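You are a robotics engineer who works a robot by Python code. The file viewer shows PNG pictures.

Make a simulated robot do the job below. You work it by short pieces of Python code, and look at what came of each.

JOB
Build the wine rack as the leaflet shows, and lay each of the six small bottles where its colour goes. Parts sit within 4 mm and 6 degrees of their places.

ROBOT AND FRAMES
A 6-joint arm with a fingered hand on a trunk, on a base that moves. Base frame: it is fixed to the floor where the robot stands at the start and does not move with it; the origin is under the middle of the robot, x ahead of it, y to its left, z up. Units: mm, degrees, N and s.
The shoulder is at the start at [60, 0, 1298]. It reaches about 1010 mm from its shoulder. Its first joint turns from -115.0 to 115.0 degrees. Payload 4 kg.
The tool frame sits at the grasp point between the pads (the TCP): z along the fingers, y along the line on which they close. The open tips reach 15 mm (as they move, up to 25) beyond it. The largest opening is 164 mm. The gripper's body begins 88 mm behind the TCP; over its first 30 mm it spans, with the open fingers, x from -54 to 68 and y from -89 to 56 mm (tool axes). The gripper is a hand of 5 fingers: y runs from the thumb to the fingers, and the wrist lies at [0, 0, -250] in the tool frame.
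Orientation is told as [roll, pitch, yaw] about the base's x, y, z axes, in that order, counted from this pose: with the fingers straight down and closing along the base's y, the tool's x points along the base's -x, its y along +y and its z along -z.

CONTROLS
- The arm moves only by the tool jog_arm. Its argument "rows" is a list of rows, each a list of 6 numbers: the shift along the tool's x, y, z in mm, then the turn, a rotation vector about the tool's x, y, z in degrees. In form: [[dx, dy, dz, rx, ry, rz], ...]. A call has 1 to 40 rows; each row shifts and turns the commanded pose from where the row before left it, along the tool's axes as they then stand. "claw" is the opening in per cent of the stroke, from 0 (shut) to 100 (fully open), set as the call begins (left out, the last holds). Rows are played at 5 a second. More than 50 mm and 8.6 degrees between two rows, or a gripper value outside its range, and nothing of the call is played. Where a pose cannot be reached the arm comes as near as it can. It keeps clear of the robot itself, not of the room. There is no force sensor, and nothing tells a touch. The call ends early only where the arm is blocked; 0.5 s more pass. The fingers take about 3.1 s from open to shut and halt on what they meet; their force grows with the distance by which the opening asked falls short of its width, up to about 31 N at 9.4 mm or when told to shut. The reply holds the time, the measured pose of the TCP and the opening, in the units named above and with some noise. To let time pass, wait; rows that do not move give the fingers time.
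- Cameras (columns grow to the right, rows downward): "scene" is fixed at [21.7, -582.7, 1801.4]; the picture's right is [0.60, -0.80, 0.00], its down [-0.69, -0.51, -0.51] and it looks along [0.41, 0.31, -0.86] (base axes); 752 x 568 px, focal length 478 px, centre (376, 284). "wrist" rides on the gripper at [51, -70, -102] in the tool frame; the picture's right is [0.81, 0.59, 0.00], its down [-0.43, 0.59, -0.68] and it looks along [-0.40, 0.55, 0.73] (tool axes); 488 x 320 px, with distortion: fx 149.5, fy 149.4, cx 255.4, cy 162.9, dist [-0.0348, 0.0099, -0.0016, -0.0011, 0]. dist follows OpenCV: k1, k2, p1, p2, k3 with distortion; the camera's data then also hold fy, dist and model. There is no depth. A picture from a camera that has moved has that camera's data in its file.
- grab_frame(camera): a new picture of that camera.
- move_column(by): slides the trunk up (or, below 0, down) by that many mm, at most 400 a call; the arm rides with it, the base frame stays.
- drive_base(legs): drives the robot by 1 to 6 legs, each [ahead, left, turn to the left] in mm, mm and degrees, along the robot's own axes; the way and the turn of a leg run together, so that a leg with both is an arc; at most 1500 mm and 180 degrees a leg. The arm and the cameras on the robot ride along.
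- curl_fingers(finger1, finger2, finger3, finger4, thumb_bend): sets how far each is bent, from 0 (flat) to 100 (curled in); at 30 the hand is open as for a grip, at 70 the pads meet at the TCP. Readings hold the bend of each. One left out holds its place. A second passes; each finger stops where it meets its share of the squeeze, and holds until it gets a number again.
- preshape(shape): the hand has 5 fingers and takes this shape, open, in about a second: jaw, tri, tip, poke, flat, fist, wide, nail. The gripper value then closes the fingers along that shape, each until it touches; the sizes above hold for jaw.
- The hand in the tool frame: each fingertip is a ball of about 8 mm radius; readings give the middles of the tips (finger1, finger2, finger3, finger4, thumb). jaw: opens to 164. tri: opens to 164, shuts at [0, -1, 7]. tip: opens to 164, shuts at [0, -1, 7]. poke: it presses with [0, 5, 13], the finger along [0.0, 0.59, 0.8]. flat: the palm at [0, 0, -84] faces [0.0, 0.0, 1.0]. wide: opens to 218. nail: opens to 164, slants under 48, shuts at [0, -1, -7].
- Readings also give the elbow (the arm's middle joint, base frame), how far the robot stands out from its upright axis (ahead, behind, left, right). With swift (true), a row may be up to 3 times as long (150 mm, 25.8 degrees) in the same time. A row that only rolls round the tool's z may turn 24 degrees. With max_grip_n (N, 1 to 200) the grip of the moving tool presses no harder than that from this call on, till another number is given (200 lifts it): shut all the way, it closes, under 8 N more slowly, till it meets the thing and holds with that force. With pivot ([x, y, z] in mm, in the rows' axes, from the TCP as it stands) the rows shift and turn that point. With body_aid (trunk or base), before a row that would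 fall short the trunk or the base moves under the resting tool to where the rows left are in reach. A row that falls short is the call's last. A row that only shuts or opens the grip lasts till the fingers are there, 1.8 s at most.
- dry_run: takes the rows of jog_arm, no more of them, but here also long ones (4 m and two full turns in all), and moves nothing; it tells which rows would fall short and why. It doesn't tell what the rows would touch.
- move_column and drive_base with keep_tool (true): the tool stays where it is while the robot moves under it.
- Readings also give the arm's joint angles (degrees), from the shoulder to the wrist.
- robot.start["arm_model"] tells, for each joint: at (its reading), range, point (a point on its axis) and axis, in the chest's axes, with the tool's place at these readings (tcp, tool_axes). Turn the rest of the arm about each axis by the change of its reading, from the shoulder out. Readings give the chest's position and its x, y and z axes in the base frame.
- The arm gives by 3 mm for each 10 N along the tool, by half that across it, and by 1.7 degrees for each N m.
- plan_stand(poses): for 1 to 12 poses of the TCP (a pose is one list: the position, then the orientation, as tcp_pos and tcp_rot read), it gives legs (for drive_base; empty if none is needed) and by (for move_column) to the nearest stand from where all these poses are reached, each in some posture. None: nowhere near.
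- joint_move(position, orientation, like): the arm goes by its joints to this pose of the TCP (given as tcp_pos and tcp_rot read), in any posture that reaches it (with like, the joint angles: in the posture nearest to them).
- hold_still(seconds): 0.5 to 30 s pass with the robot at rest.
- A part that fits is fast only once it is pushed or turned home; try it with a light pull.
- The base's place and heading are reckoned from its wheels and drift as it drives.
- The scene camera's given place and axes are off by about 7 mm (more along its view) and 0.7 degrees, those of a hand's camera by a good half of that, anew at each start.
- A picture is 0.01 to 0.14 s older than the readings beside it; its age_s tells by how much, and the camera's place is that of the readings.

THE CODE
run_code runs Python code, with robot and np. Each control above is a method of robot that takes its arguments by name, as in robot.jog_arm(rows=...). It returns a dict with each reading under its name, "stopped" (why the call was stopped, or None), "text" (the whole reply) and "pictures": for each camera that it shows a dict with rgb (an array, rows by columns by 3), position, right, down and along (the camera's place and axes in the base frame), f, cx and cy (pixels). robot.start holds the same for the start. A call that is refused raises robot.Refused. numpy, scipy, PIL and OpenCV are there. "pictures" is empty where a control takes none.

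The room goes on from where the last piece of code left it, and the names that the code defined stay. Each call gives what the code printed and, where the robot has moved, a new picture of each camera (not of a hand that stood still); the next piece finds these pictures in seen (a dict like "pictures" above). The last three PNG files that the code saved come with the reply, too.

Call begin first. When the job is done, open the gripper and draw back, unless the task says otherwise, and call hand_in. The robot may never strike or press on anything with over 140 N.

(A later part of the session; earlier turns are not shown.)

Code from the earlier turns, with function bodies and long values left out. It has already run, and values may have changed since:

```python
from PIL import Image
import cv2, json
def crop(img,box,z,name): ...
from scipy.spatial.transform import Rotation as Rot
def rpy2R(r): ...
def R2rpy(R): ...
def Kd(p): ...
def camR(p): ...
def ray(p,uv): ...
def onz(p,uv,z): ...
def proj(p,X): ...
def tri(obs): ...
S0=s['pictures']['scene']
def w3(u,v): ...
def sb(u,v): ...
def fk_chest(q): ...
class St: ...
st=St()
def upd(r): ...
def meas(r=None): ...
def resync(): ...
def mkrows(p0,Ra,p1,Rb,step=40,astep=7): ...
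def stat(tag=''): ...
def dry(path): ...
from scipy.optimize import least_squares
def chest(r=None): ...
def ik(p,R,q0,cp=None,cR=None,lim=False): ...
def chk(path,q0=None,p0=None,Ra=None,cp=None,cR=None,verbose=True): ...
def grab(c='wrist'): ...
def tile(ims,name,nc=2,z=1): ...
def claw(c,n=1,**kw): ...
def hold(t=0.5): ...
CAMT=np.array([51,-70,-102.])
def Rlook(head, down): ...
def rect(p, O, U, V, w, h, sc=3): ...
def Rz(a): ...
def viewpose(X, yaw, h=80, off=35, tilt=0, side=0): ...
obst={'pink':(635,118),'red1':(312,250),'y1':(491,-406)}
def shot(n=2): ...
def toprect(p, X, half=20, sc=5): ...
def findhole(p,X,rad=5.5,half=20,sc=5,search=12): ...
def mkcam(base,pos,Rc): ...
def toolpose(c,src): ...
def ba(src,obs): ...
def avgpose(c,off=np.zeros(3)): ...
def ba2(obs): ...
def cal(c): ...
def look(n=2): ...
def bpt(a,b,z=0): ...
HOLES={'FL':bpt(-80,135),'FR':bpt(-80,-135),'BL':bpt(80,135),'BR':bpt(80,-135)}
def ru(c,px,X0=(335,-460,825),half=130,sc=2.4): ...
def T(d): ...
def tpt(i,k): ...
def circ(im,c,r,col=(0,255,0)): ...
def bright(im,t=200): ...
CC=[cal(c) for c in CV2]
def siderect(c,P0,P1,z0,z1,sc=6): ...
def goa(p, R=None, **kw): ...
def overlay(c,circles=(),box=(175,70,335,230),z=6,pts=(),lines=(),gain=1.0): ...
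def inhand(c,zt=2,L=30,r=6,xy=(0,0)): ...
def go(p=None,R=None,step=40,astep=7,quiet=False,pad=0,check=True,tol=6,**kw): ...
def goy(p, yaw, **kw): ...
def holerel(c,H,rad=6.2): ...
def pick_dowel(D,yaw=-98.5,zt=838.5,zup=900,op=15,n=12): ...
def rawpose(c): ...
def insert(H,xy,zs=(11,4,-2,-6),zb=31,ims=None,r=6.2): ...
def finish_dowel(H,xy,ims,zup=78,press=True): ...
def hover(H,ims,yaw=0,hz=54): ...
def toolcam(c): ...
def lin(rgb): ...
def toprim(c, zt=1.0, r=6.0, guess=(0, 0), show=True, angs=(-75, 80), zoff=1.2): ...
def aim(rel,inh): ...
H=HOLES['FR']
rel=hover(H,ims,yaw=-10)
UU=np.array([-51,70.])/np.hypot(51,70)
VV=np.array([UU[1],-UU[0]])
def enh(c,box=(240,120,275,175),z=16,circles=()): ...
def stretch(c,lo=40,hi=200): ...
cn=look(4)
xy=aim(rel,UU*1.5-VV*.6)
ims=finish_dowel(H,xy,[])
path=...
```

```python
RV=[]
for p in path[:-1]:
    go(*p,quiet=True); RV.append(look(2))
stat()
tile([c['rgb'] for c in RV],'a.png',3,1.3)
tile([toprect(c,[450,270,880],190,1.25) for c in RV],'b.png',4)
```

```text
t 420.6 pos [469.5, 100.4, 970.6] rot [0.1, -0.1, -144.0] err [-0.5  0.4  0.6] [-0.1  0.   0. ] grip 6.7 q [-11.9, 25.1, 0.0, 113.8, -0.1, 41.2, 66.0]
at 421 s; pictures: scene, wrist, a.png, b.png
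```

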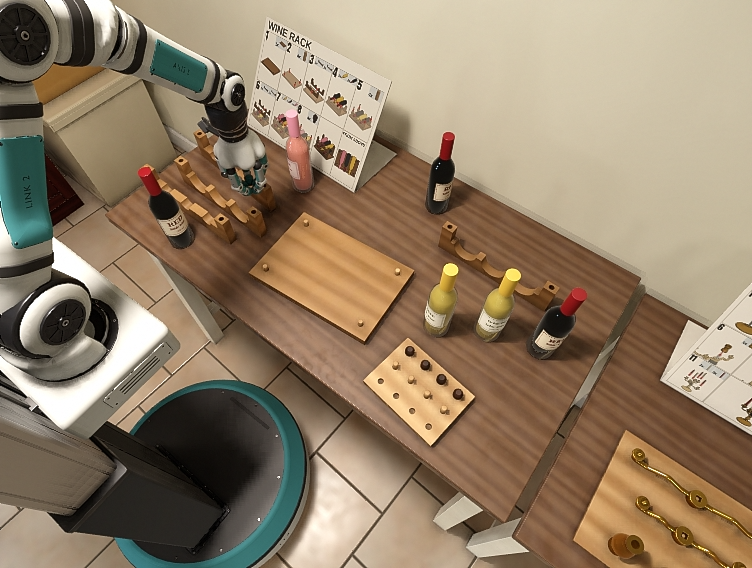

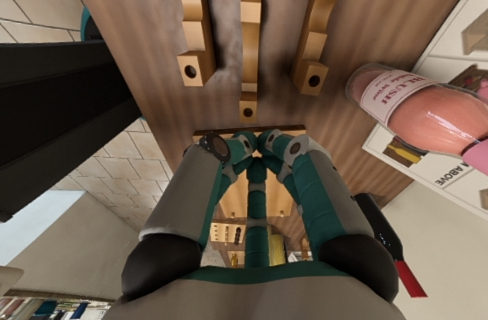

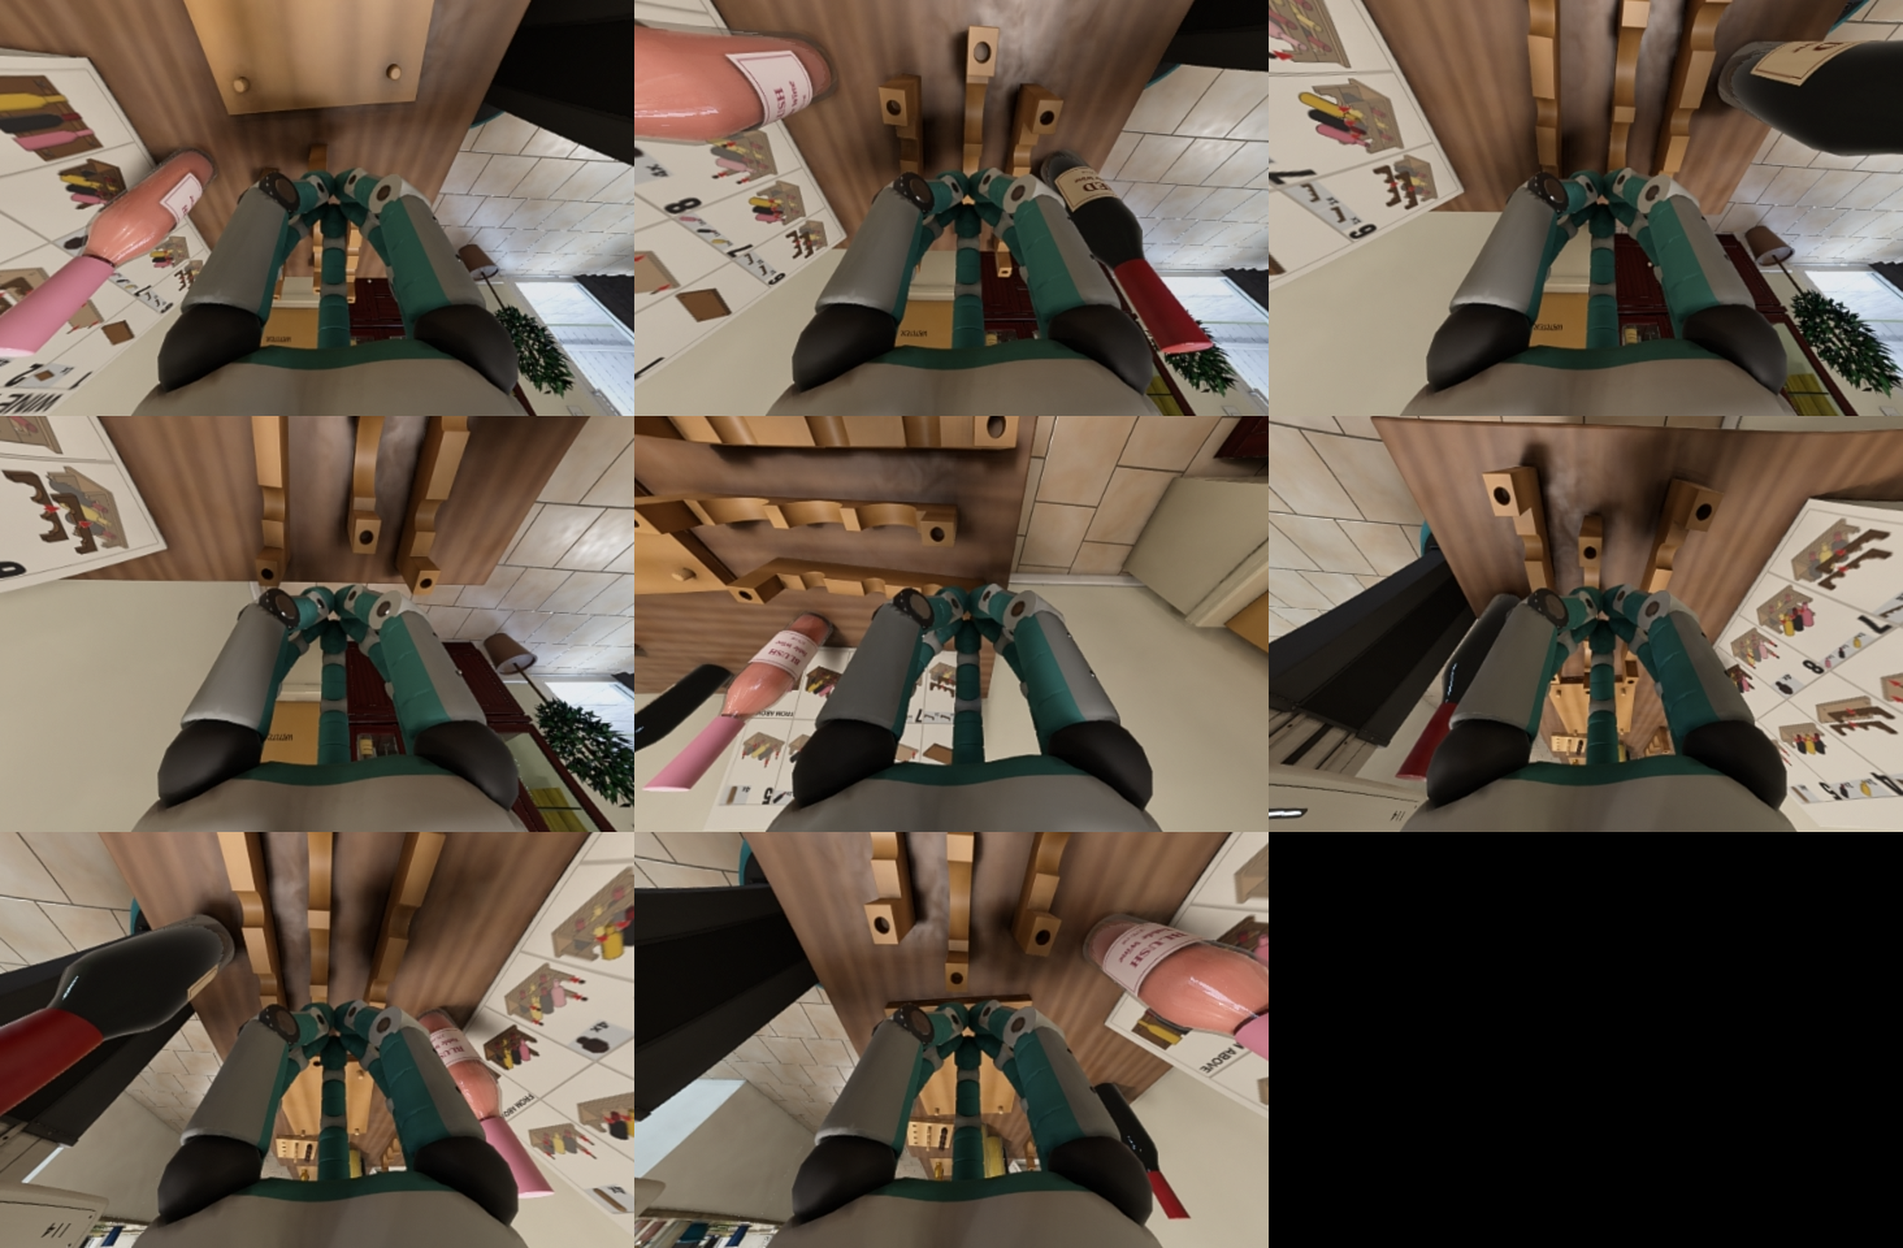

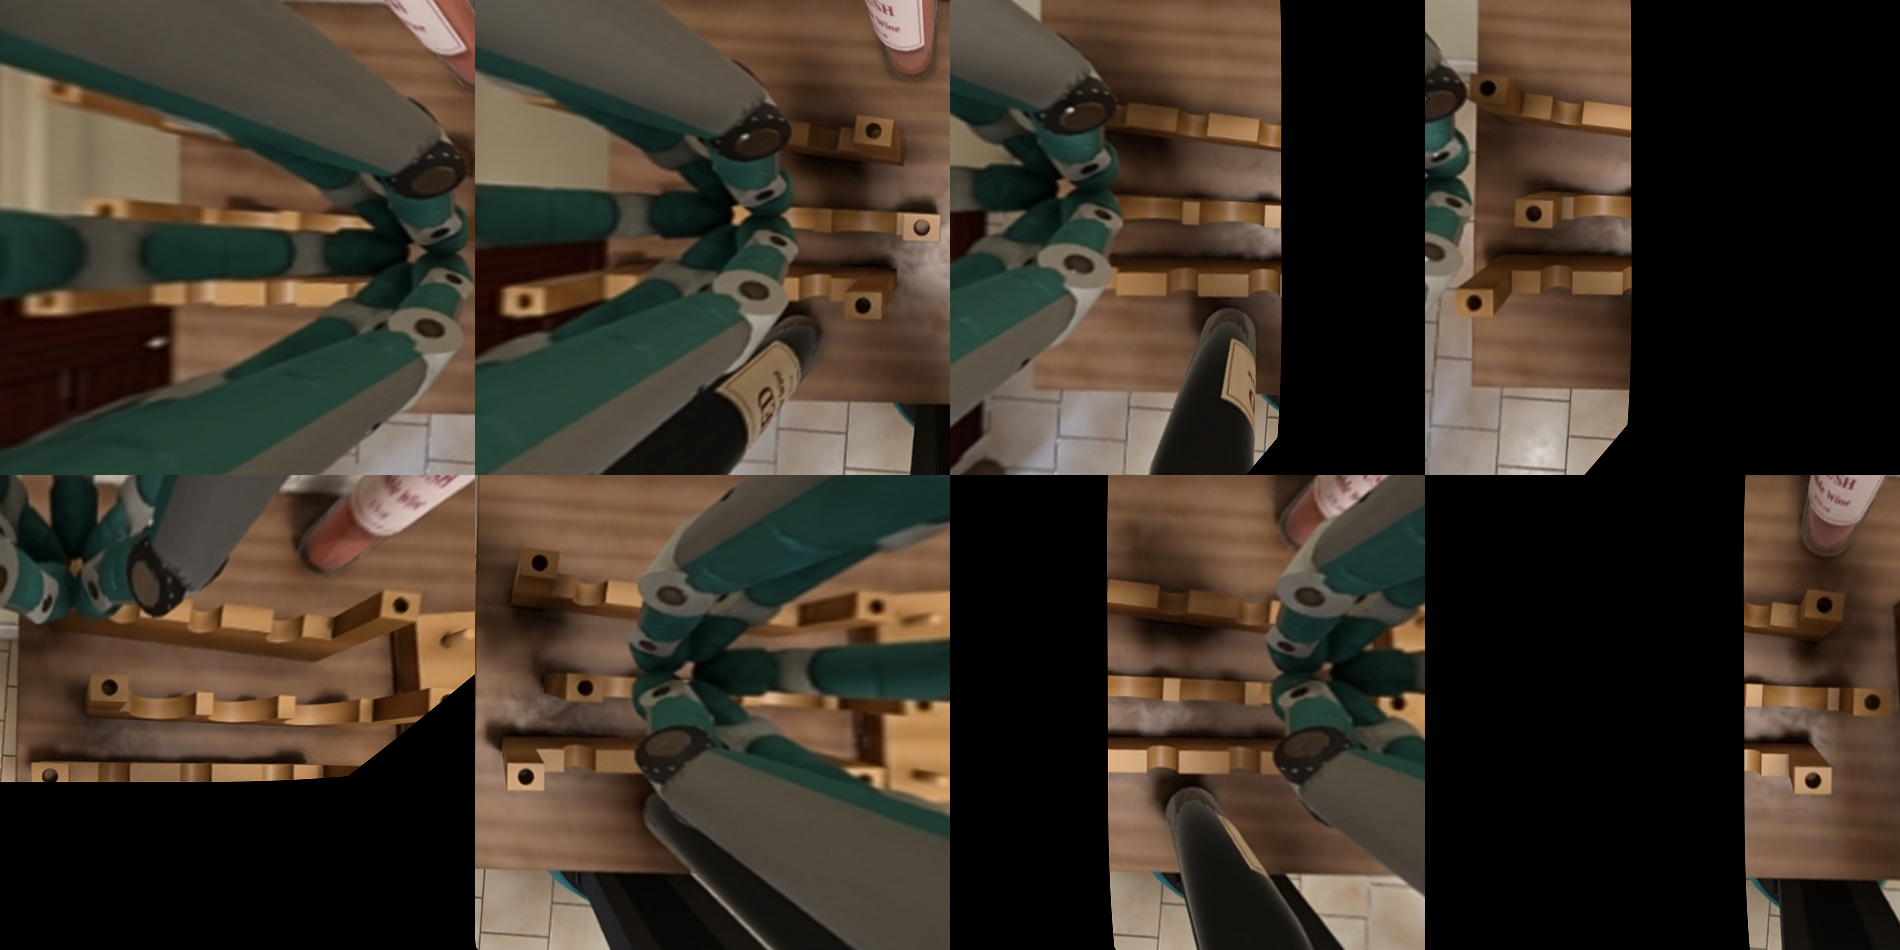

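```python
def rp(px,py): return np.array([640-py/1.25,460-px/1.25,880.])
G={'aL':rp(63,88),'aR':rp(399,130),'bL':rp(109,213),'bR':rp(447,227),'cL':rp(50,302),'cR':rp(388,305)}
def trihole(views,X,rad=6.2,verbose=True,search=5,minring=20):
    X=np.array(X,float)
    for it in range(2):
        obs=[]
        for c in views:
            h=findhole(c,X,rad=rad,search=search)
            if h and h['score']>.25 and h['rms']<.35 and h['ring']>minring and abs(h['r']-rad)<.8: obs.append((c,h['uv']))
        if len(obs)<2: return None
        X,e=tri(obs)
    if verbose: print(X,e)
    return X
RH={k:trihole(RV,v) for k,v in G.items()}
for a in 'abc': d=RH[a+'L']-RH[a+'R']; print(a,(RH[a+'L']+RH[a+'R'])/2,np.linalg.norm(d[:2]),np.degrees(np.arctan2(-d[0],d[1])))
def railframe(L,R_):
    c=(L+R_)/2; d=L-R_; return c,np.degrees(np.arctan2(-d[0],d[1]))
def railside(cam,c,ang,off,sc=4):
    P0=c+Rz(ang)@[off,165,0];P1=c+Rz(ang)@[off,-165,0]
    im=siderect(cam,P0,P1,796.5,896.5,sc)
    for z in range(0,90,10): cv2.line(im,(0,int((90-z)*sc)),(25,int((90-z)*sc)),(0,255,0)); cv2.putText(im,str(z),(28,int((90-z)*sc)+4),0,.4,(255,255,255))
    return im
ca_,aa=railframe(RH['aL'],RH['aR']);cb_,ab=railframe(RH['bL'],RH['bR']);cc_,ac=railframe(RH['cL'],RH['cR'])
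tile([railside(RV[4],ca_,aa,-11),railside(RV[4],cb_,ab,-11),railside(CC[4],cb_,ab,-11)],'a.png',1)
```

```text
[568.9 409.1 882.2] [0.03, 0.04]
[535.1 141.2 881.3] [0.07, 0.27, 0.34, 0.63]
[469.9 372.9 881.8] [0.18, 0.13, 0.17]
[458.5 102.9 880.9] [0.01, 0.01]
[399.1 420.  880.8] [0.23, 0.51, 0.31]
[396.  150.  880.2] [0.06, 0.06]
a [552.  275.1 881.8] 270.02680939275194 -7.184600915081089
b [464.2 237.9 881.4] 270.1899771307543 -2.421669069466881
c [397.5 285.  880.5] 270.0159666555661 -0.6604830007172435
at 421 s; pictures: a.png
```

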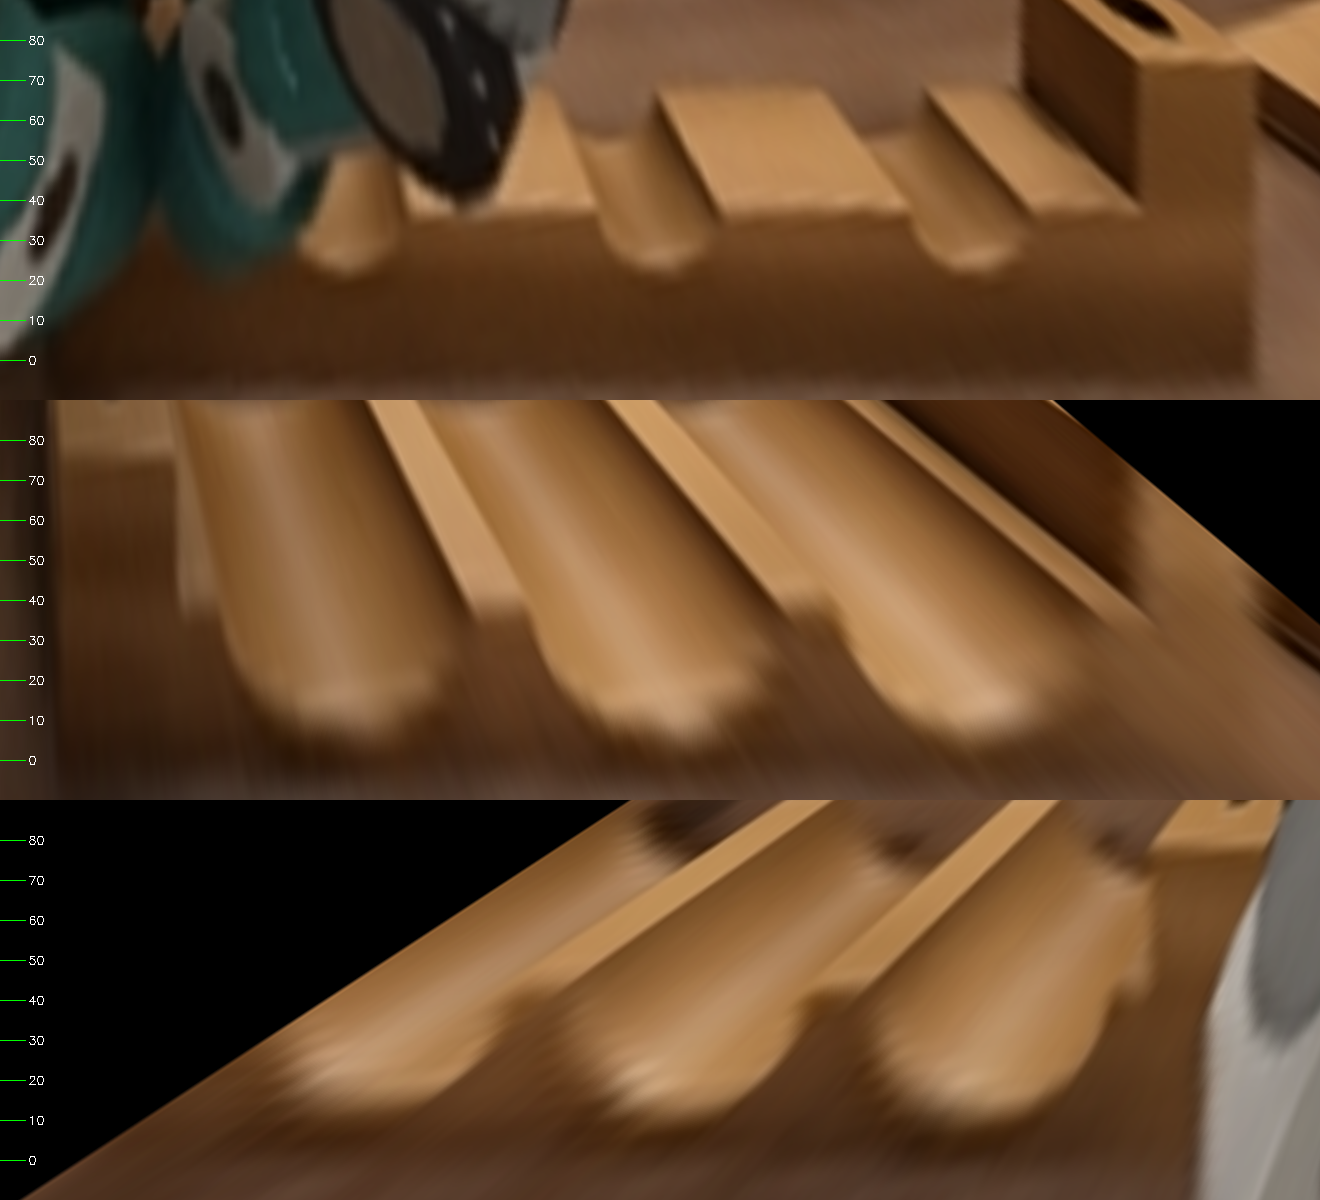

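```python
def scene(n=4):
    acc=0
    for i in range(n): c=grab('scene'); acc=acc+c['rgb'].astype(float)
    c=dict(c); c['rgb']=np.round(acc/n).astype(np.uint8); return c
def darkcen(img,uv,r=4):
    x0,y0=int(round(uv[0])),int(round(uv[1])); g=img[y0-r:y0+r+1,x0-r:x0+r+1,0].astype(float)
    yy,xx=np.mgrid[-r:r+1,-r:r+1]; m=np.hypot(xx,yy)<=r-.5
    bg=np.percentile(g[m],80); w=np.clip(bg*.85-g,0,None)*m
    return np.array([x0+(w*xx).sum()/w.sum(),y0+(w*yy).sum()/w.sum()])
pts=[(HOLES['FL'],sb(625,677)),(HOLES['FR'],sb(1002,896)),(HOLES['BL'],sb(785,498)),(HOLES['BR'],sb(1149,693)),(RH['aL'],sb(358,133)),(RH['aR'],sb(617,342)),(RH['bL'],sb(284,241)),(RH['bR'],sb(574,446)),(RH['cR'],sb(444,475))]
pts=[(X,darkcen(S0['rgb'],uv,4 if X[2]<830 else 3)) for X,uv in pts]
SN=scene()
for k in range(4):
    X=tpt(0,k)-[0,0,20]; pts.append((X,darkcen(SN['rgb'],[(380,381),(396,396),(412,411),(429,427)][k],4)))
def f(x):
    c=mkcam(S0,S0['position']+x[:3],camR(S0)@Rot.from_rotvec(x[3:6],degrees=True).as_matrix())
    return np.r_[np.ravel([proj(c,X)[0]-uv for X,uv in pts])/.2,x[:3]/6,x[3:]/.5]
so=least_squares(f,np.zeros(6)); print(so.x,so.fun*.2)
SX=so.x
def scal(c): return mkcam(c,S0['position']+SX[:3],camR(S0)@Rot.from_rotvec(SX[3:6],degrees=True).as_matrix())
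SC0=scal(S0)
tile([railside(SC0,ca_,aa,-11),railside(SC0,cb_,ab,-11),railside(SC0,cc_,ac,-11)],'a.png',1)
for k,uv in dict(dL=(449.5,226),dR=(551,287)).items(): RH[k]=onz(SC0,darkcen(S0['rgb'],uv,3),881.3); print(k,RH[k])
print(np.linalg.norm(RH['dL']-RH['dR']))
```

```text
[  2.2  11.7 -16.4   0.4   0.8   0.1] [-0.1 -0.2 -0.  -0.1  0.2 -0.2  0.1 -0.1  0.1 -0.  -0.1  0.1 -0.1  0.1  0.2 -0.  -0.1  0.3  0.1 -0.2  0.1  0.2  0.   0.3 -0.4 -0.3  0.1  0.4 -0.5  0.1  0.3
  0. ]
dL [ 704.6 -302.4  881.3]
dR [ 695.  -570.6  881.3]
268.3670596268141
at 421 s; pictures: a.png
```

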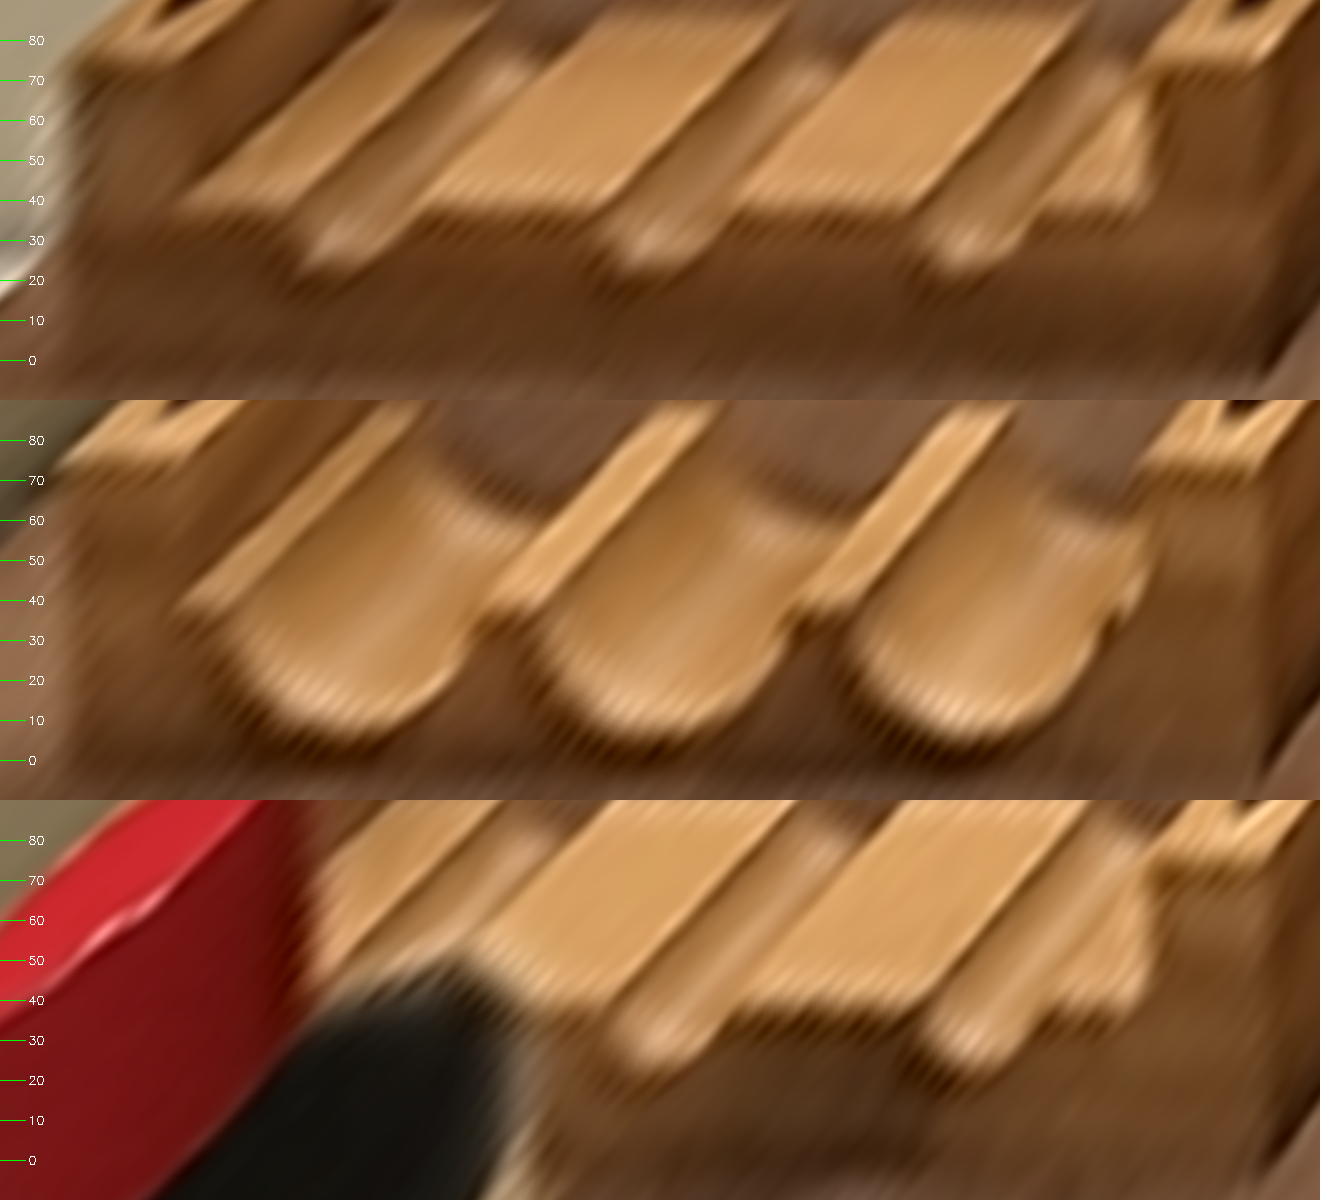

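```python
go([440,-130,1000],[0,0,-120]); upd(robot.preshape(shape='tip'))
FS={}
for cl in (60,45,36,25,15):
    claw(cl,3); hold(.5); FS[cl]=look(1); print(cl,st.r['grip_width'],FS[cl]['tips'].ravel())
ims=[]
for cl,c in FS.items():
    tc=toolcam(c); im=rect(tc,[9,-110,-110],[0,1,0],[0,0,1],120,135,3.2); im=bright(im,230)
    for y in range(-100,10,20): cv2.line(im,(int((y+110)*3.2),0),(int((y+110)*3.2),432),(255,255,0),1); cv2.putText(im,str(y),(int((y+110)*3.2)+2,12),0,.4,(255,255,255))
    for z in range(-100,30,20): cv2.line(im,(0,int((z+110)*3.2)),(384,int((z+110)*3.2)),(255,255,0),1); cv2.putText(im,str(z),(2,int((z+110)*3.2)-2),0,.4,(255,255,255))
    ims.append(im)
tile(ims,'a.png',3,1.5)
```

```text
t 422.3 pos [441.2, -129.8, 997.3] rot [-0.2, -0.1, -120.0] err [ 1.2  0.2 -2.7] [ 0.   0.2 -0. ] grip 6.7 q [16.4, 19.7, 0.0, 117.1, -0.1, 43.2, 13.7] 
60 98.7 [ 112.7  -37.6  -10.3   34.1   46.7    6.4  -33.5   45.9    7.2 -112.8  -36.6  -11.1   -0.3  -58.2    7.2]
45 73.3 [ 112.3  -37.3  -10.4   27.7   36.2    6.5  -25.9   35.9    6.3 -112.8  -36.6  -11.1   -0.4  -44.7    6.8]
36 58.5 [ 113.   -37.   -11.4   21.5   30.4    7.1  -21.9   31.1    6.5 -112.8  -36.6  -11.1   -0.3  -36.7    6.6]
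25 40.5 [ 112.4  -35.8  -12.4   16.3   23.3    7.9  -17.    23.6    5.9 -111.6  -35.3  -10.9    0.   -29.5    7.2]
15 23.8 [ 111.9  -35.8  -11.2   12.3   16.3    6.7  -12.2   15.3    6.  -112.8  -35.3  -10.     0.1  -19.9    6.9]
at 437 s; pictures: scene, wrist, a.png
```

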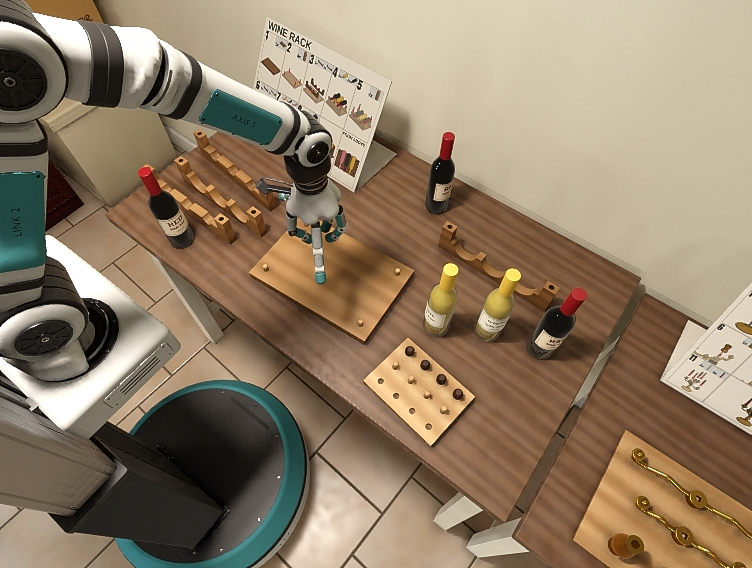

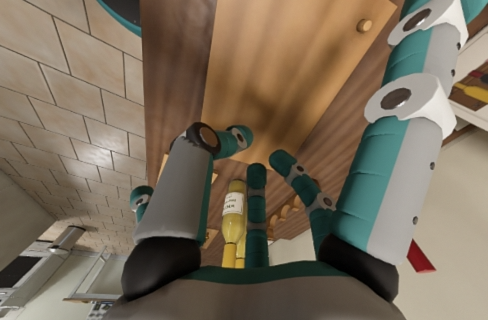

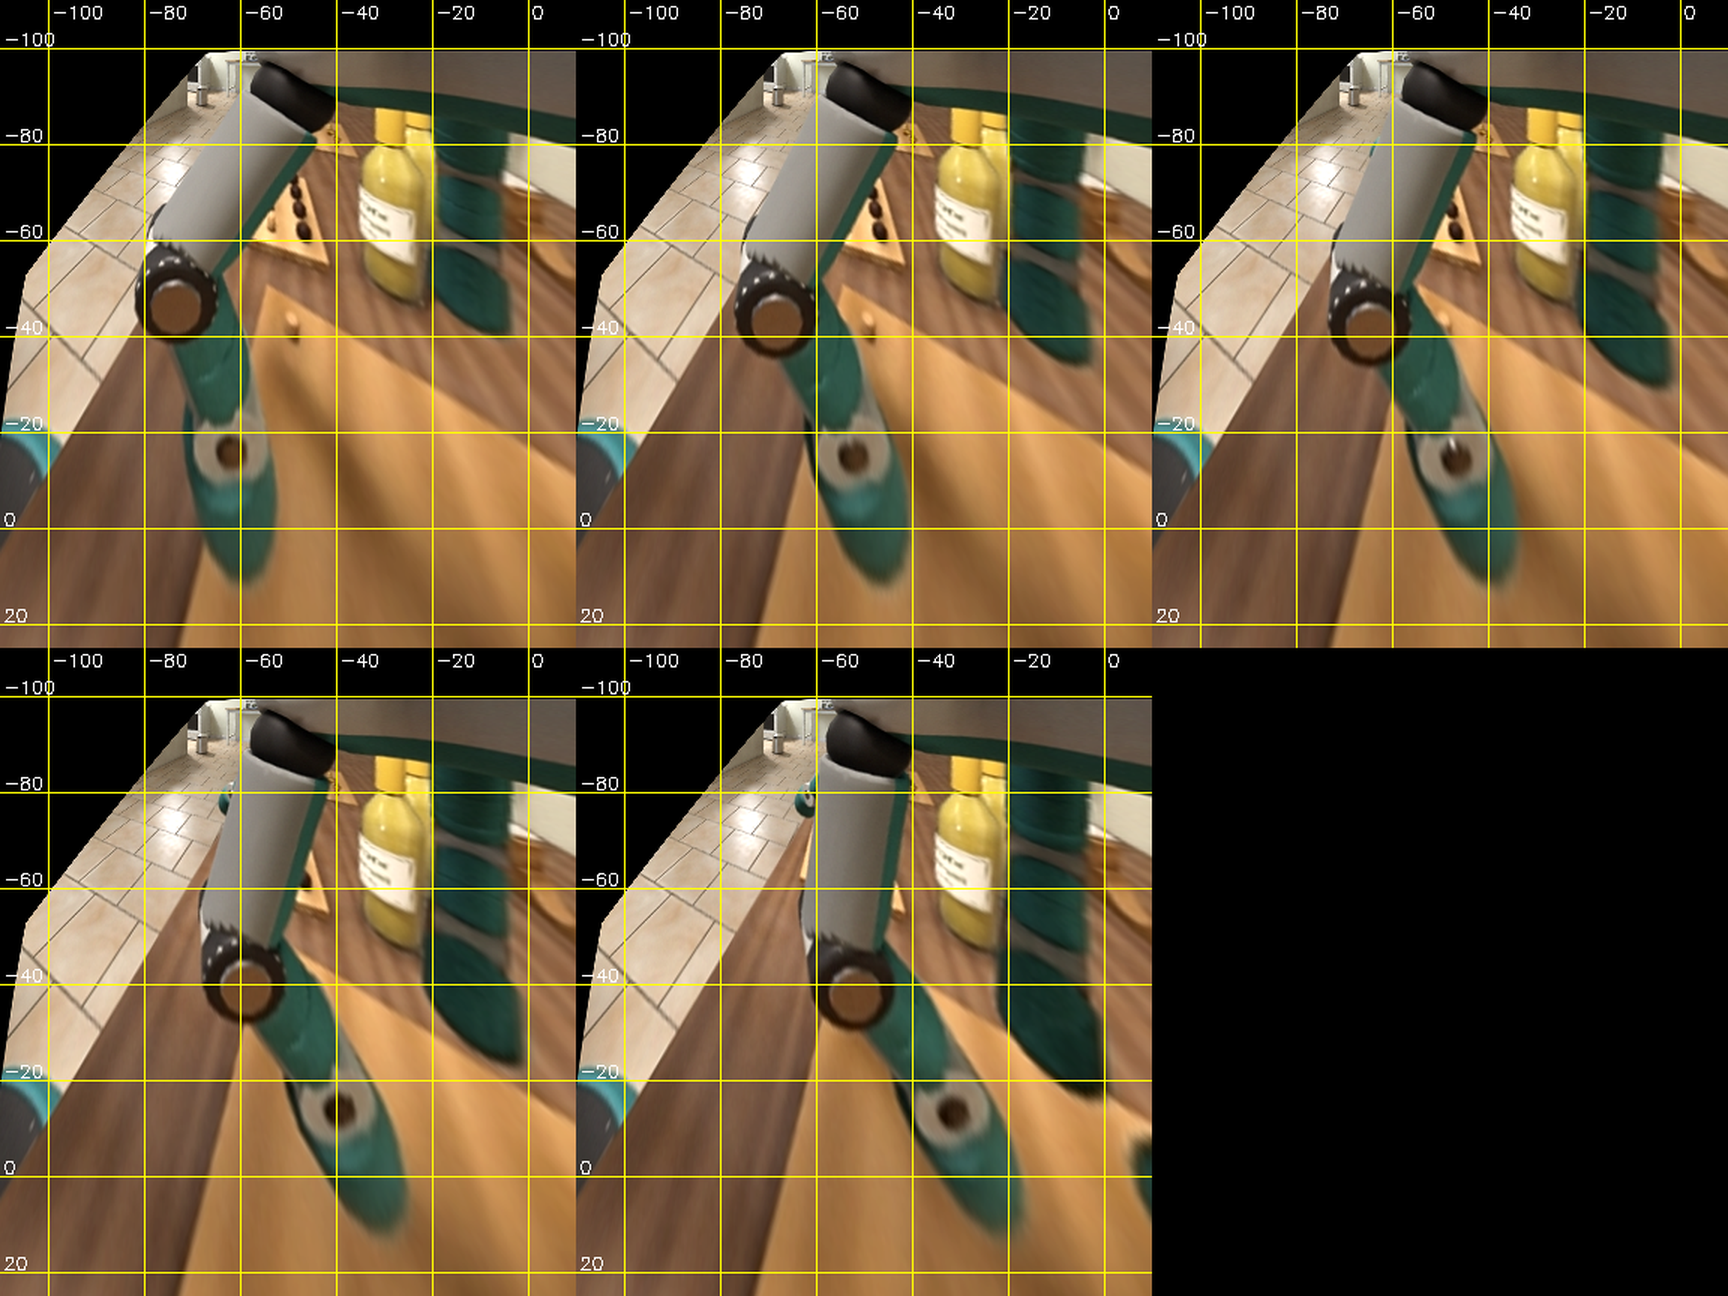

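```python
ZT=804.; RHT=77.5
def railprofile(kind):
    r=15. if kind=='neck' else 31.5; zt=40.
    P=[(-150,0),(150,0),(150,RHT),(120,RHT),(120,zt)]
    for yc in (78,0,-78):
        P+=[(yc+r*np.cos(a),zt-r*np.sin(a)) for a in np.linspace(0,np.pi,13)]
    P+=[(-120,zt),(-120,RHT),(-150,RHT)]
    return np.array(P,float)
from matplotlib.path import Path as MPath
```

```text
Traceback (most recent call last):
  File "code49", line 10, in <module>
    from matplotlib.path import Path as MPath
ModuleNotFoundError: No module named 'matplotlib'
at 437 s; pictures: none, as the robot has not moved
```

```python
def inrail(P,kind,m=0.3):
    r=15. if kind=='neck' else 31.5
    x,y,z=P[...,0],np.abs(P[...,1]),P[...,2]
    a=(np.abs(x)<11-m)&(y<150-m)&(z>m)&((z<40-m)|((y>120+m)&(z<RHT-m)))
    return a&(np.hypot(y,z-40)>r+m)&(np.hypot(y-78,z-40)>r+m)
def railedges(kind,ds=4.):
    P=railprofile(kind); S=[]
    for x in (-11,11):
        for a,b in zip(P,np.roll(P,-1,0)): S.append(([x,*a],[x,*b]))
    for y,z in P:
        if z in (0,RHT) or abs(z-40)<1e-6: S.append(([-11,y,z],[11,y,z]))
    for yc in (-135,135):
        th=np.linspace(0,2*np.pi,13)
        for a,b in zip(th[:-1],th[1:]): S.append(([6.3*np.cos(a),yc+6.3*np.sin(a),RHT],[6.3*np.cos(b),yc+6.3*np.sin(b),RHT]))
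    X=[];Tn=[]
    for a,b in S:
        a=np.array(a,float);b=np.array(b,float);L=np.linalg.norm(b-a);n=max(1,int(round(L/ds)))
        for i in range(n): X.append(a+(b-a)*(i+.5)/n);Tn.append((b-a)/L)
    return np.array(X),np.array(Tn)
def visible(X,cam,kind,t,R):
    o=R.T@(np.array(cam['position'])-t); d=o-X; d/=np.linalg.norm(d,axis=1)[:,None]
    s_=np.arange(.5,160,1.); return ~inrail(X[:,None]+d[:,None]*s_[None,:,None],kind).any(1)
def drawrail(cam,kind,t,R,box=None,z=3,gain=1.3,ds=3.,extra=()):
    H_,W_=cam['rgb'].shape[:2]; box=box or (0,0,W_,H_)
    im=overlay(cam,extra,box=box,z=z,gain=gain)
    X,_=railedges(kind,ds); X=X[visible(X,cam,kind,t,R)]@R.T+t
    cc=(X-cam['position'])@camR(cam); X=X[(cc[:,2]>10)&(np.hypot(cc[:,0],cc[:,1])<2.2*cc[:,2])]
    for uv in (proj(cam,X)-box[:2]+.5)*z-.5: cv2.circle(im,(int(uv[0]*16),int(uv[1]*16)),14,(0,255,0),-1,cv2.LINE_AA,4)
    return im
RAIL={'a':('neck',np.r_[ca_[:2],ZT],Rz(aa)),'b':('body',np.r_[cb_[:2],ZT],Rz(ab)),'c':('neck',np.r_[cc_[:2],ZT],Rz(ac))}
kind,t,R=RAIL['a']
G=t+R@[2,0,0]; yaw=aa-90
claw(25,1)
go([460,100,1000],[0,0,yaw]); go([500,260,980]); go([G[0],G[1],940]); go([G[0],G[1],880],step=20)
c=look(2); Image.fromarray(drawrail(c,kind,t,R)).save('a.png')
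```

```text
t 439.2 pos [462.8, 100.3, 999.4] rot [-0.2, -0.3, -97.5] err [ 2.8  0.3 -0.6] [-0.3  0.2 -0.3] grip 41.2 q [-12.1, 21.2, 0.0, 114.5, -0.1, 44.5, 19.7] 
 t 440.7 pos [500.5, 260.8, 981.5] rot [-0.2, -0.2, -97.6] err [0.5 0.8 1.5] [-0.2  0.2 -0.4] grip 41.2 q [-27.4, 34.3, 0.0, 96.2, 0.1, 49.6, 34.9] 
 t 441.6 pos [552.8, 276.4, 941.7] rot [-0.3, -0.2, -97.5] err [-1.2  1.5  1.7] [-0.2  0.3 -0.3] grip 41.2 q [-26.3, 45.5, 0.0, 83.4, 0.2, 51.3, 33.7] 
 t 442.8 pos [553.7, 275.6, 881.3] rot [-0.3, 0.0, -97.6] err [-0.3  0.7  1.3] [ 0.   0.3 -0.4] grip 41.2 q [-26.3, 51.5, 0.0, 82.7, 0.2, 45.9, 33.7]
at 443 s; pictures: scene, wrist, a.png
```

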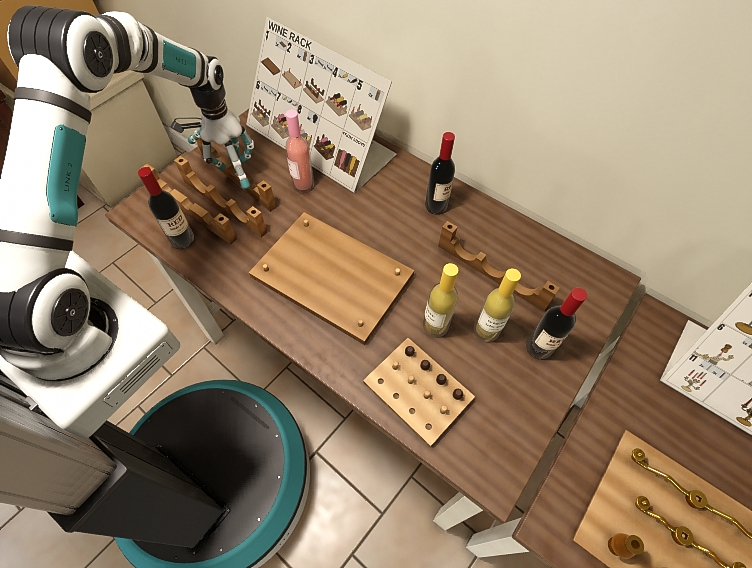

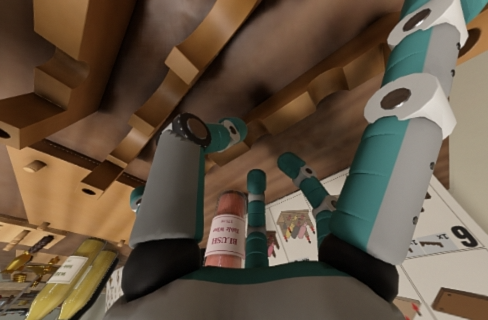

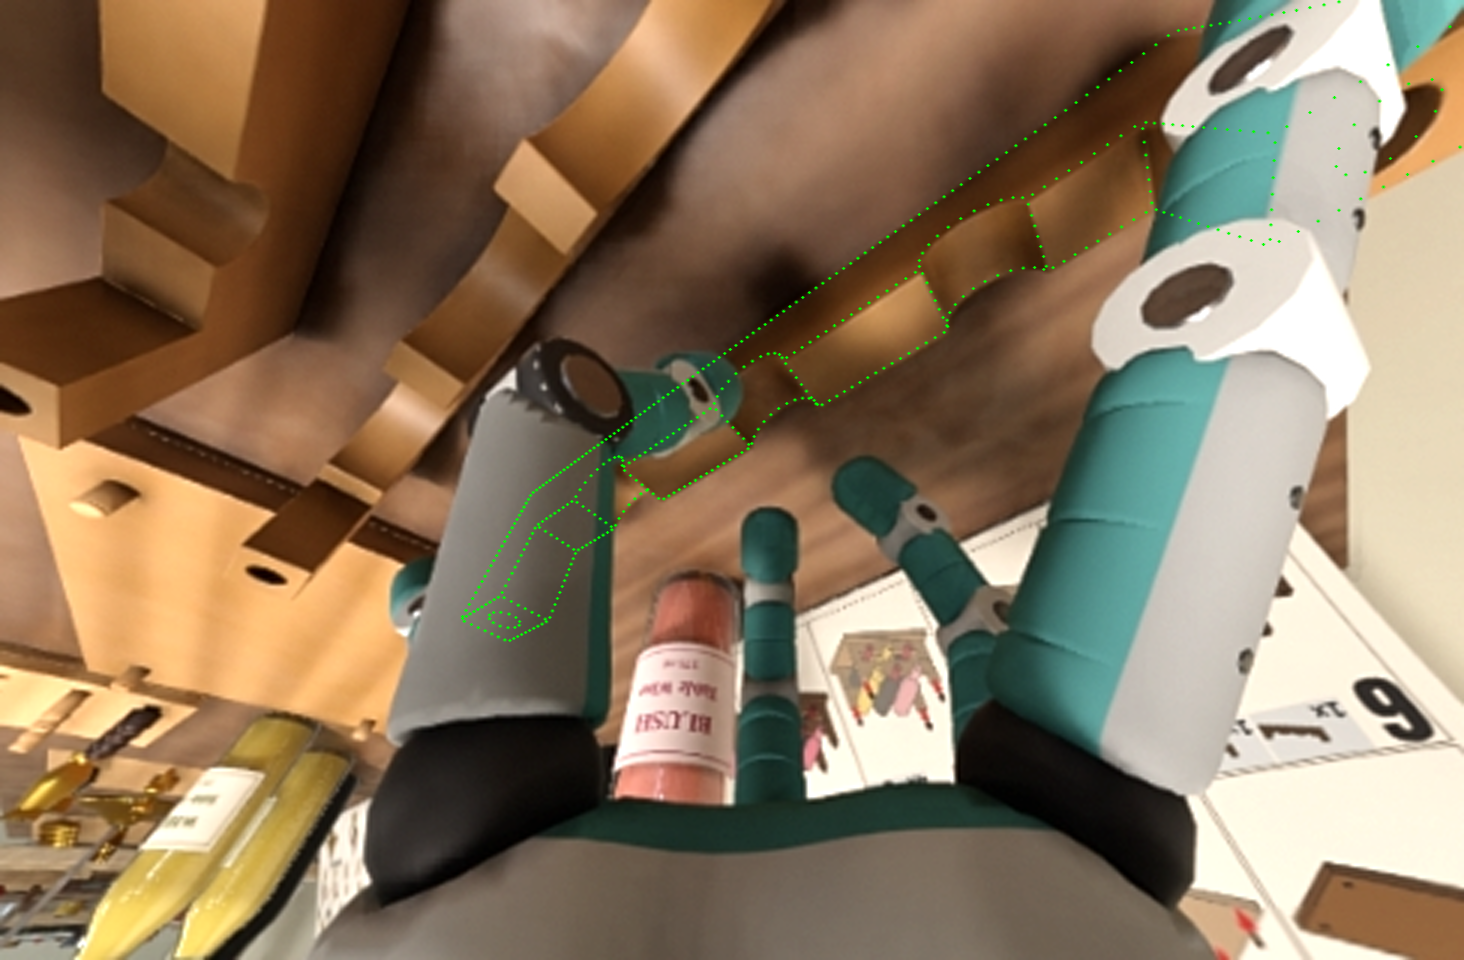

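```python
go([G[0],G[1],826.5],[0,0,yaw+.3],step=10); c0=look(2)
claw(0,1,max_grip_n=10); hold(.8); claw(0,1,max_grip_n=200); hold(.8); c=look(2); print(st.r['grip_width'],c['tips']); stat()
s1=scal(scene(3))
tile([drawrail(c0,kind,t,R,box=(120,20,420,260)),drawrail(c,kind,t,R,box=(120,20,420,260))],'a.png')
Image.fromarray(drawrail(s1,kind,t,R,box=(170,100,300,230),z=7,ds=6)).save('b.png')
```

```text
t 445.1 pos [554.2, 275.4, 825.4] rot [-0.2, 0.0, -97.1] err [ 0.2  0.5 -1.1] [ 0.   0.2 -0.2] grip 41.2 q [-26.2, 57.7, 0.0, 80.4, 0.2, 41.9, 33.3] 
22.9 [[ 87.4 -28.9   5.1]
 [  7.1  12.9   4.4]
 [ -8.4  13.2   4.7]
 [-89.9 -28.7   6. ]
 [  0.6 -18.4   6.3]]
 t 450.6 pos [554.5, 275.9, 827.4] rot [-0.2, 0.1, -97.1] err [0.5 1.  0.9] [ 0.1  0.2 -0.2] grip 22.9 q [-26.2, 57.6, 0.0, 80.4, 0.2, 41.9, 33.2]
at 451 s; pictures: scene, wrist, a.png, b.png
```

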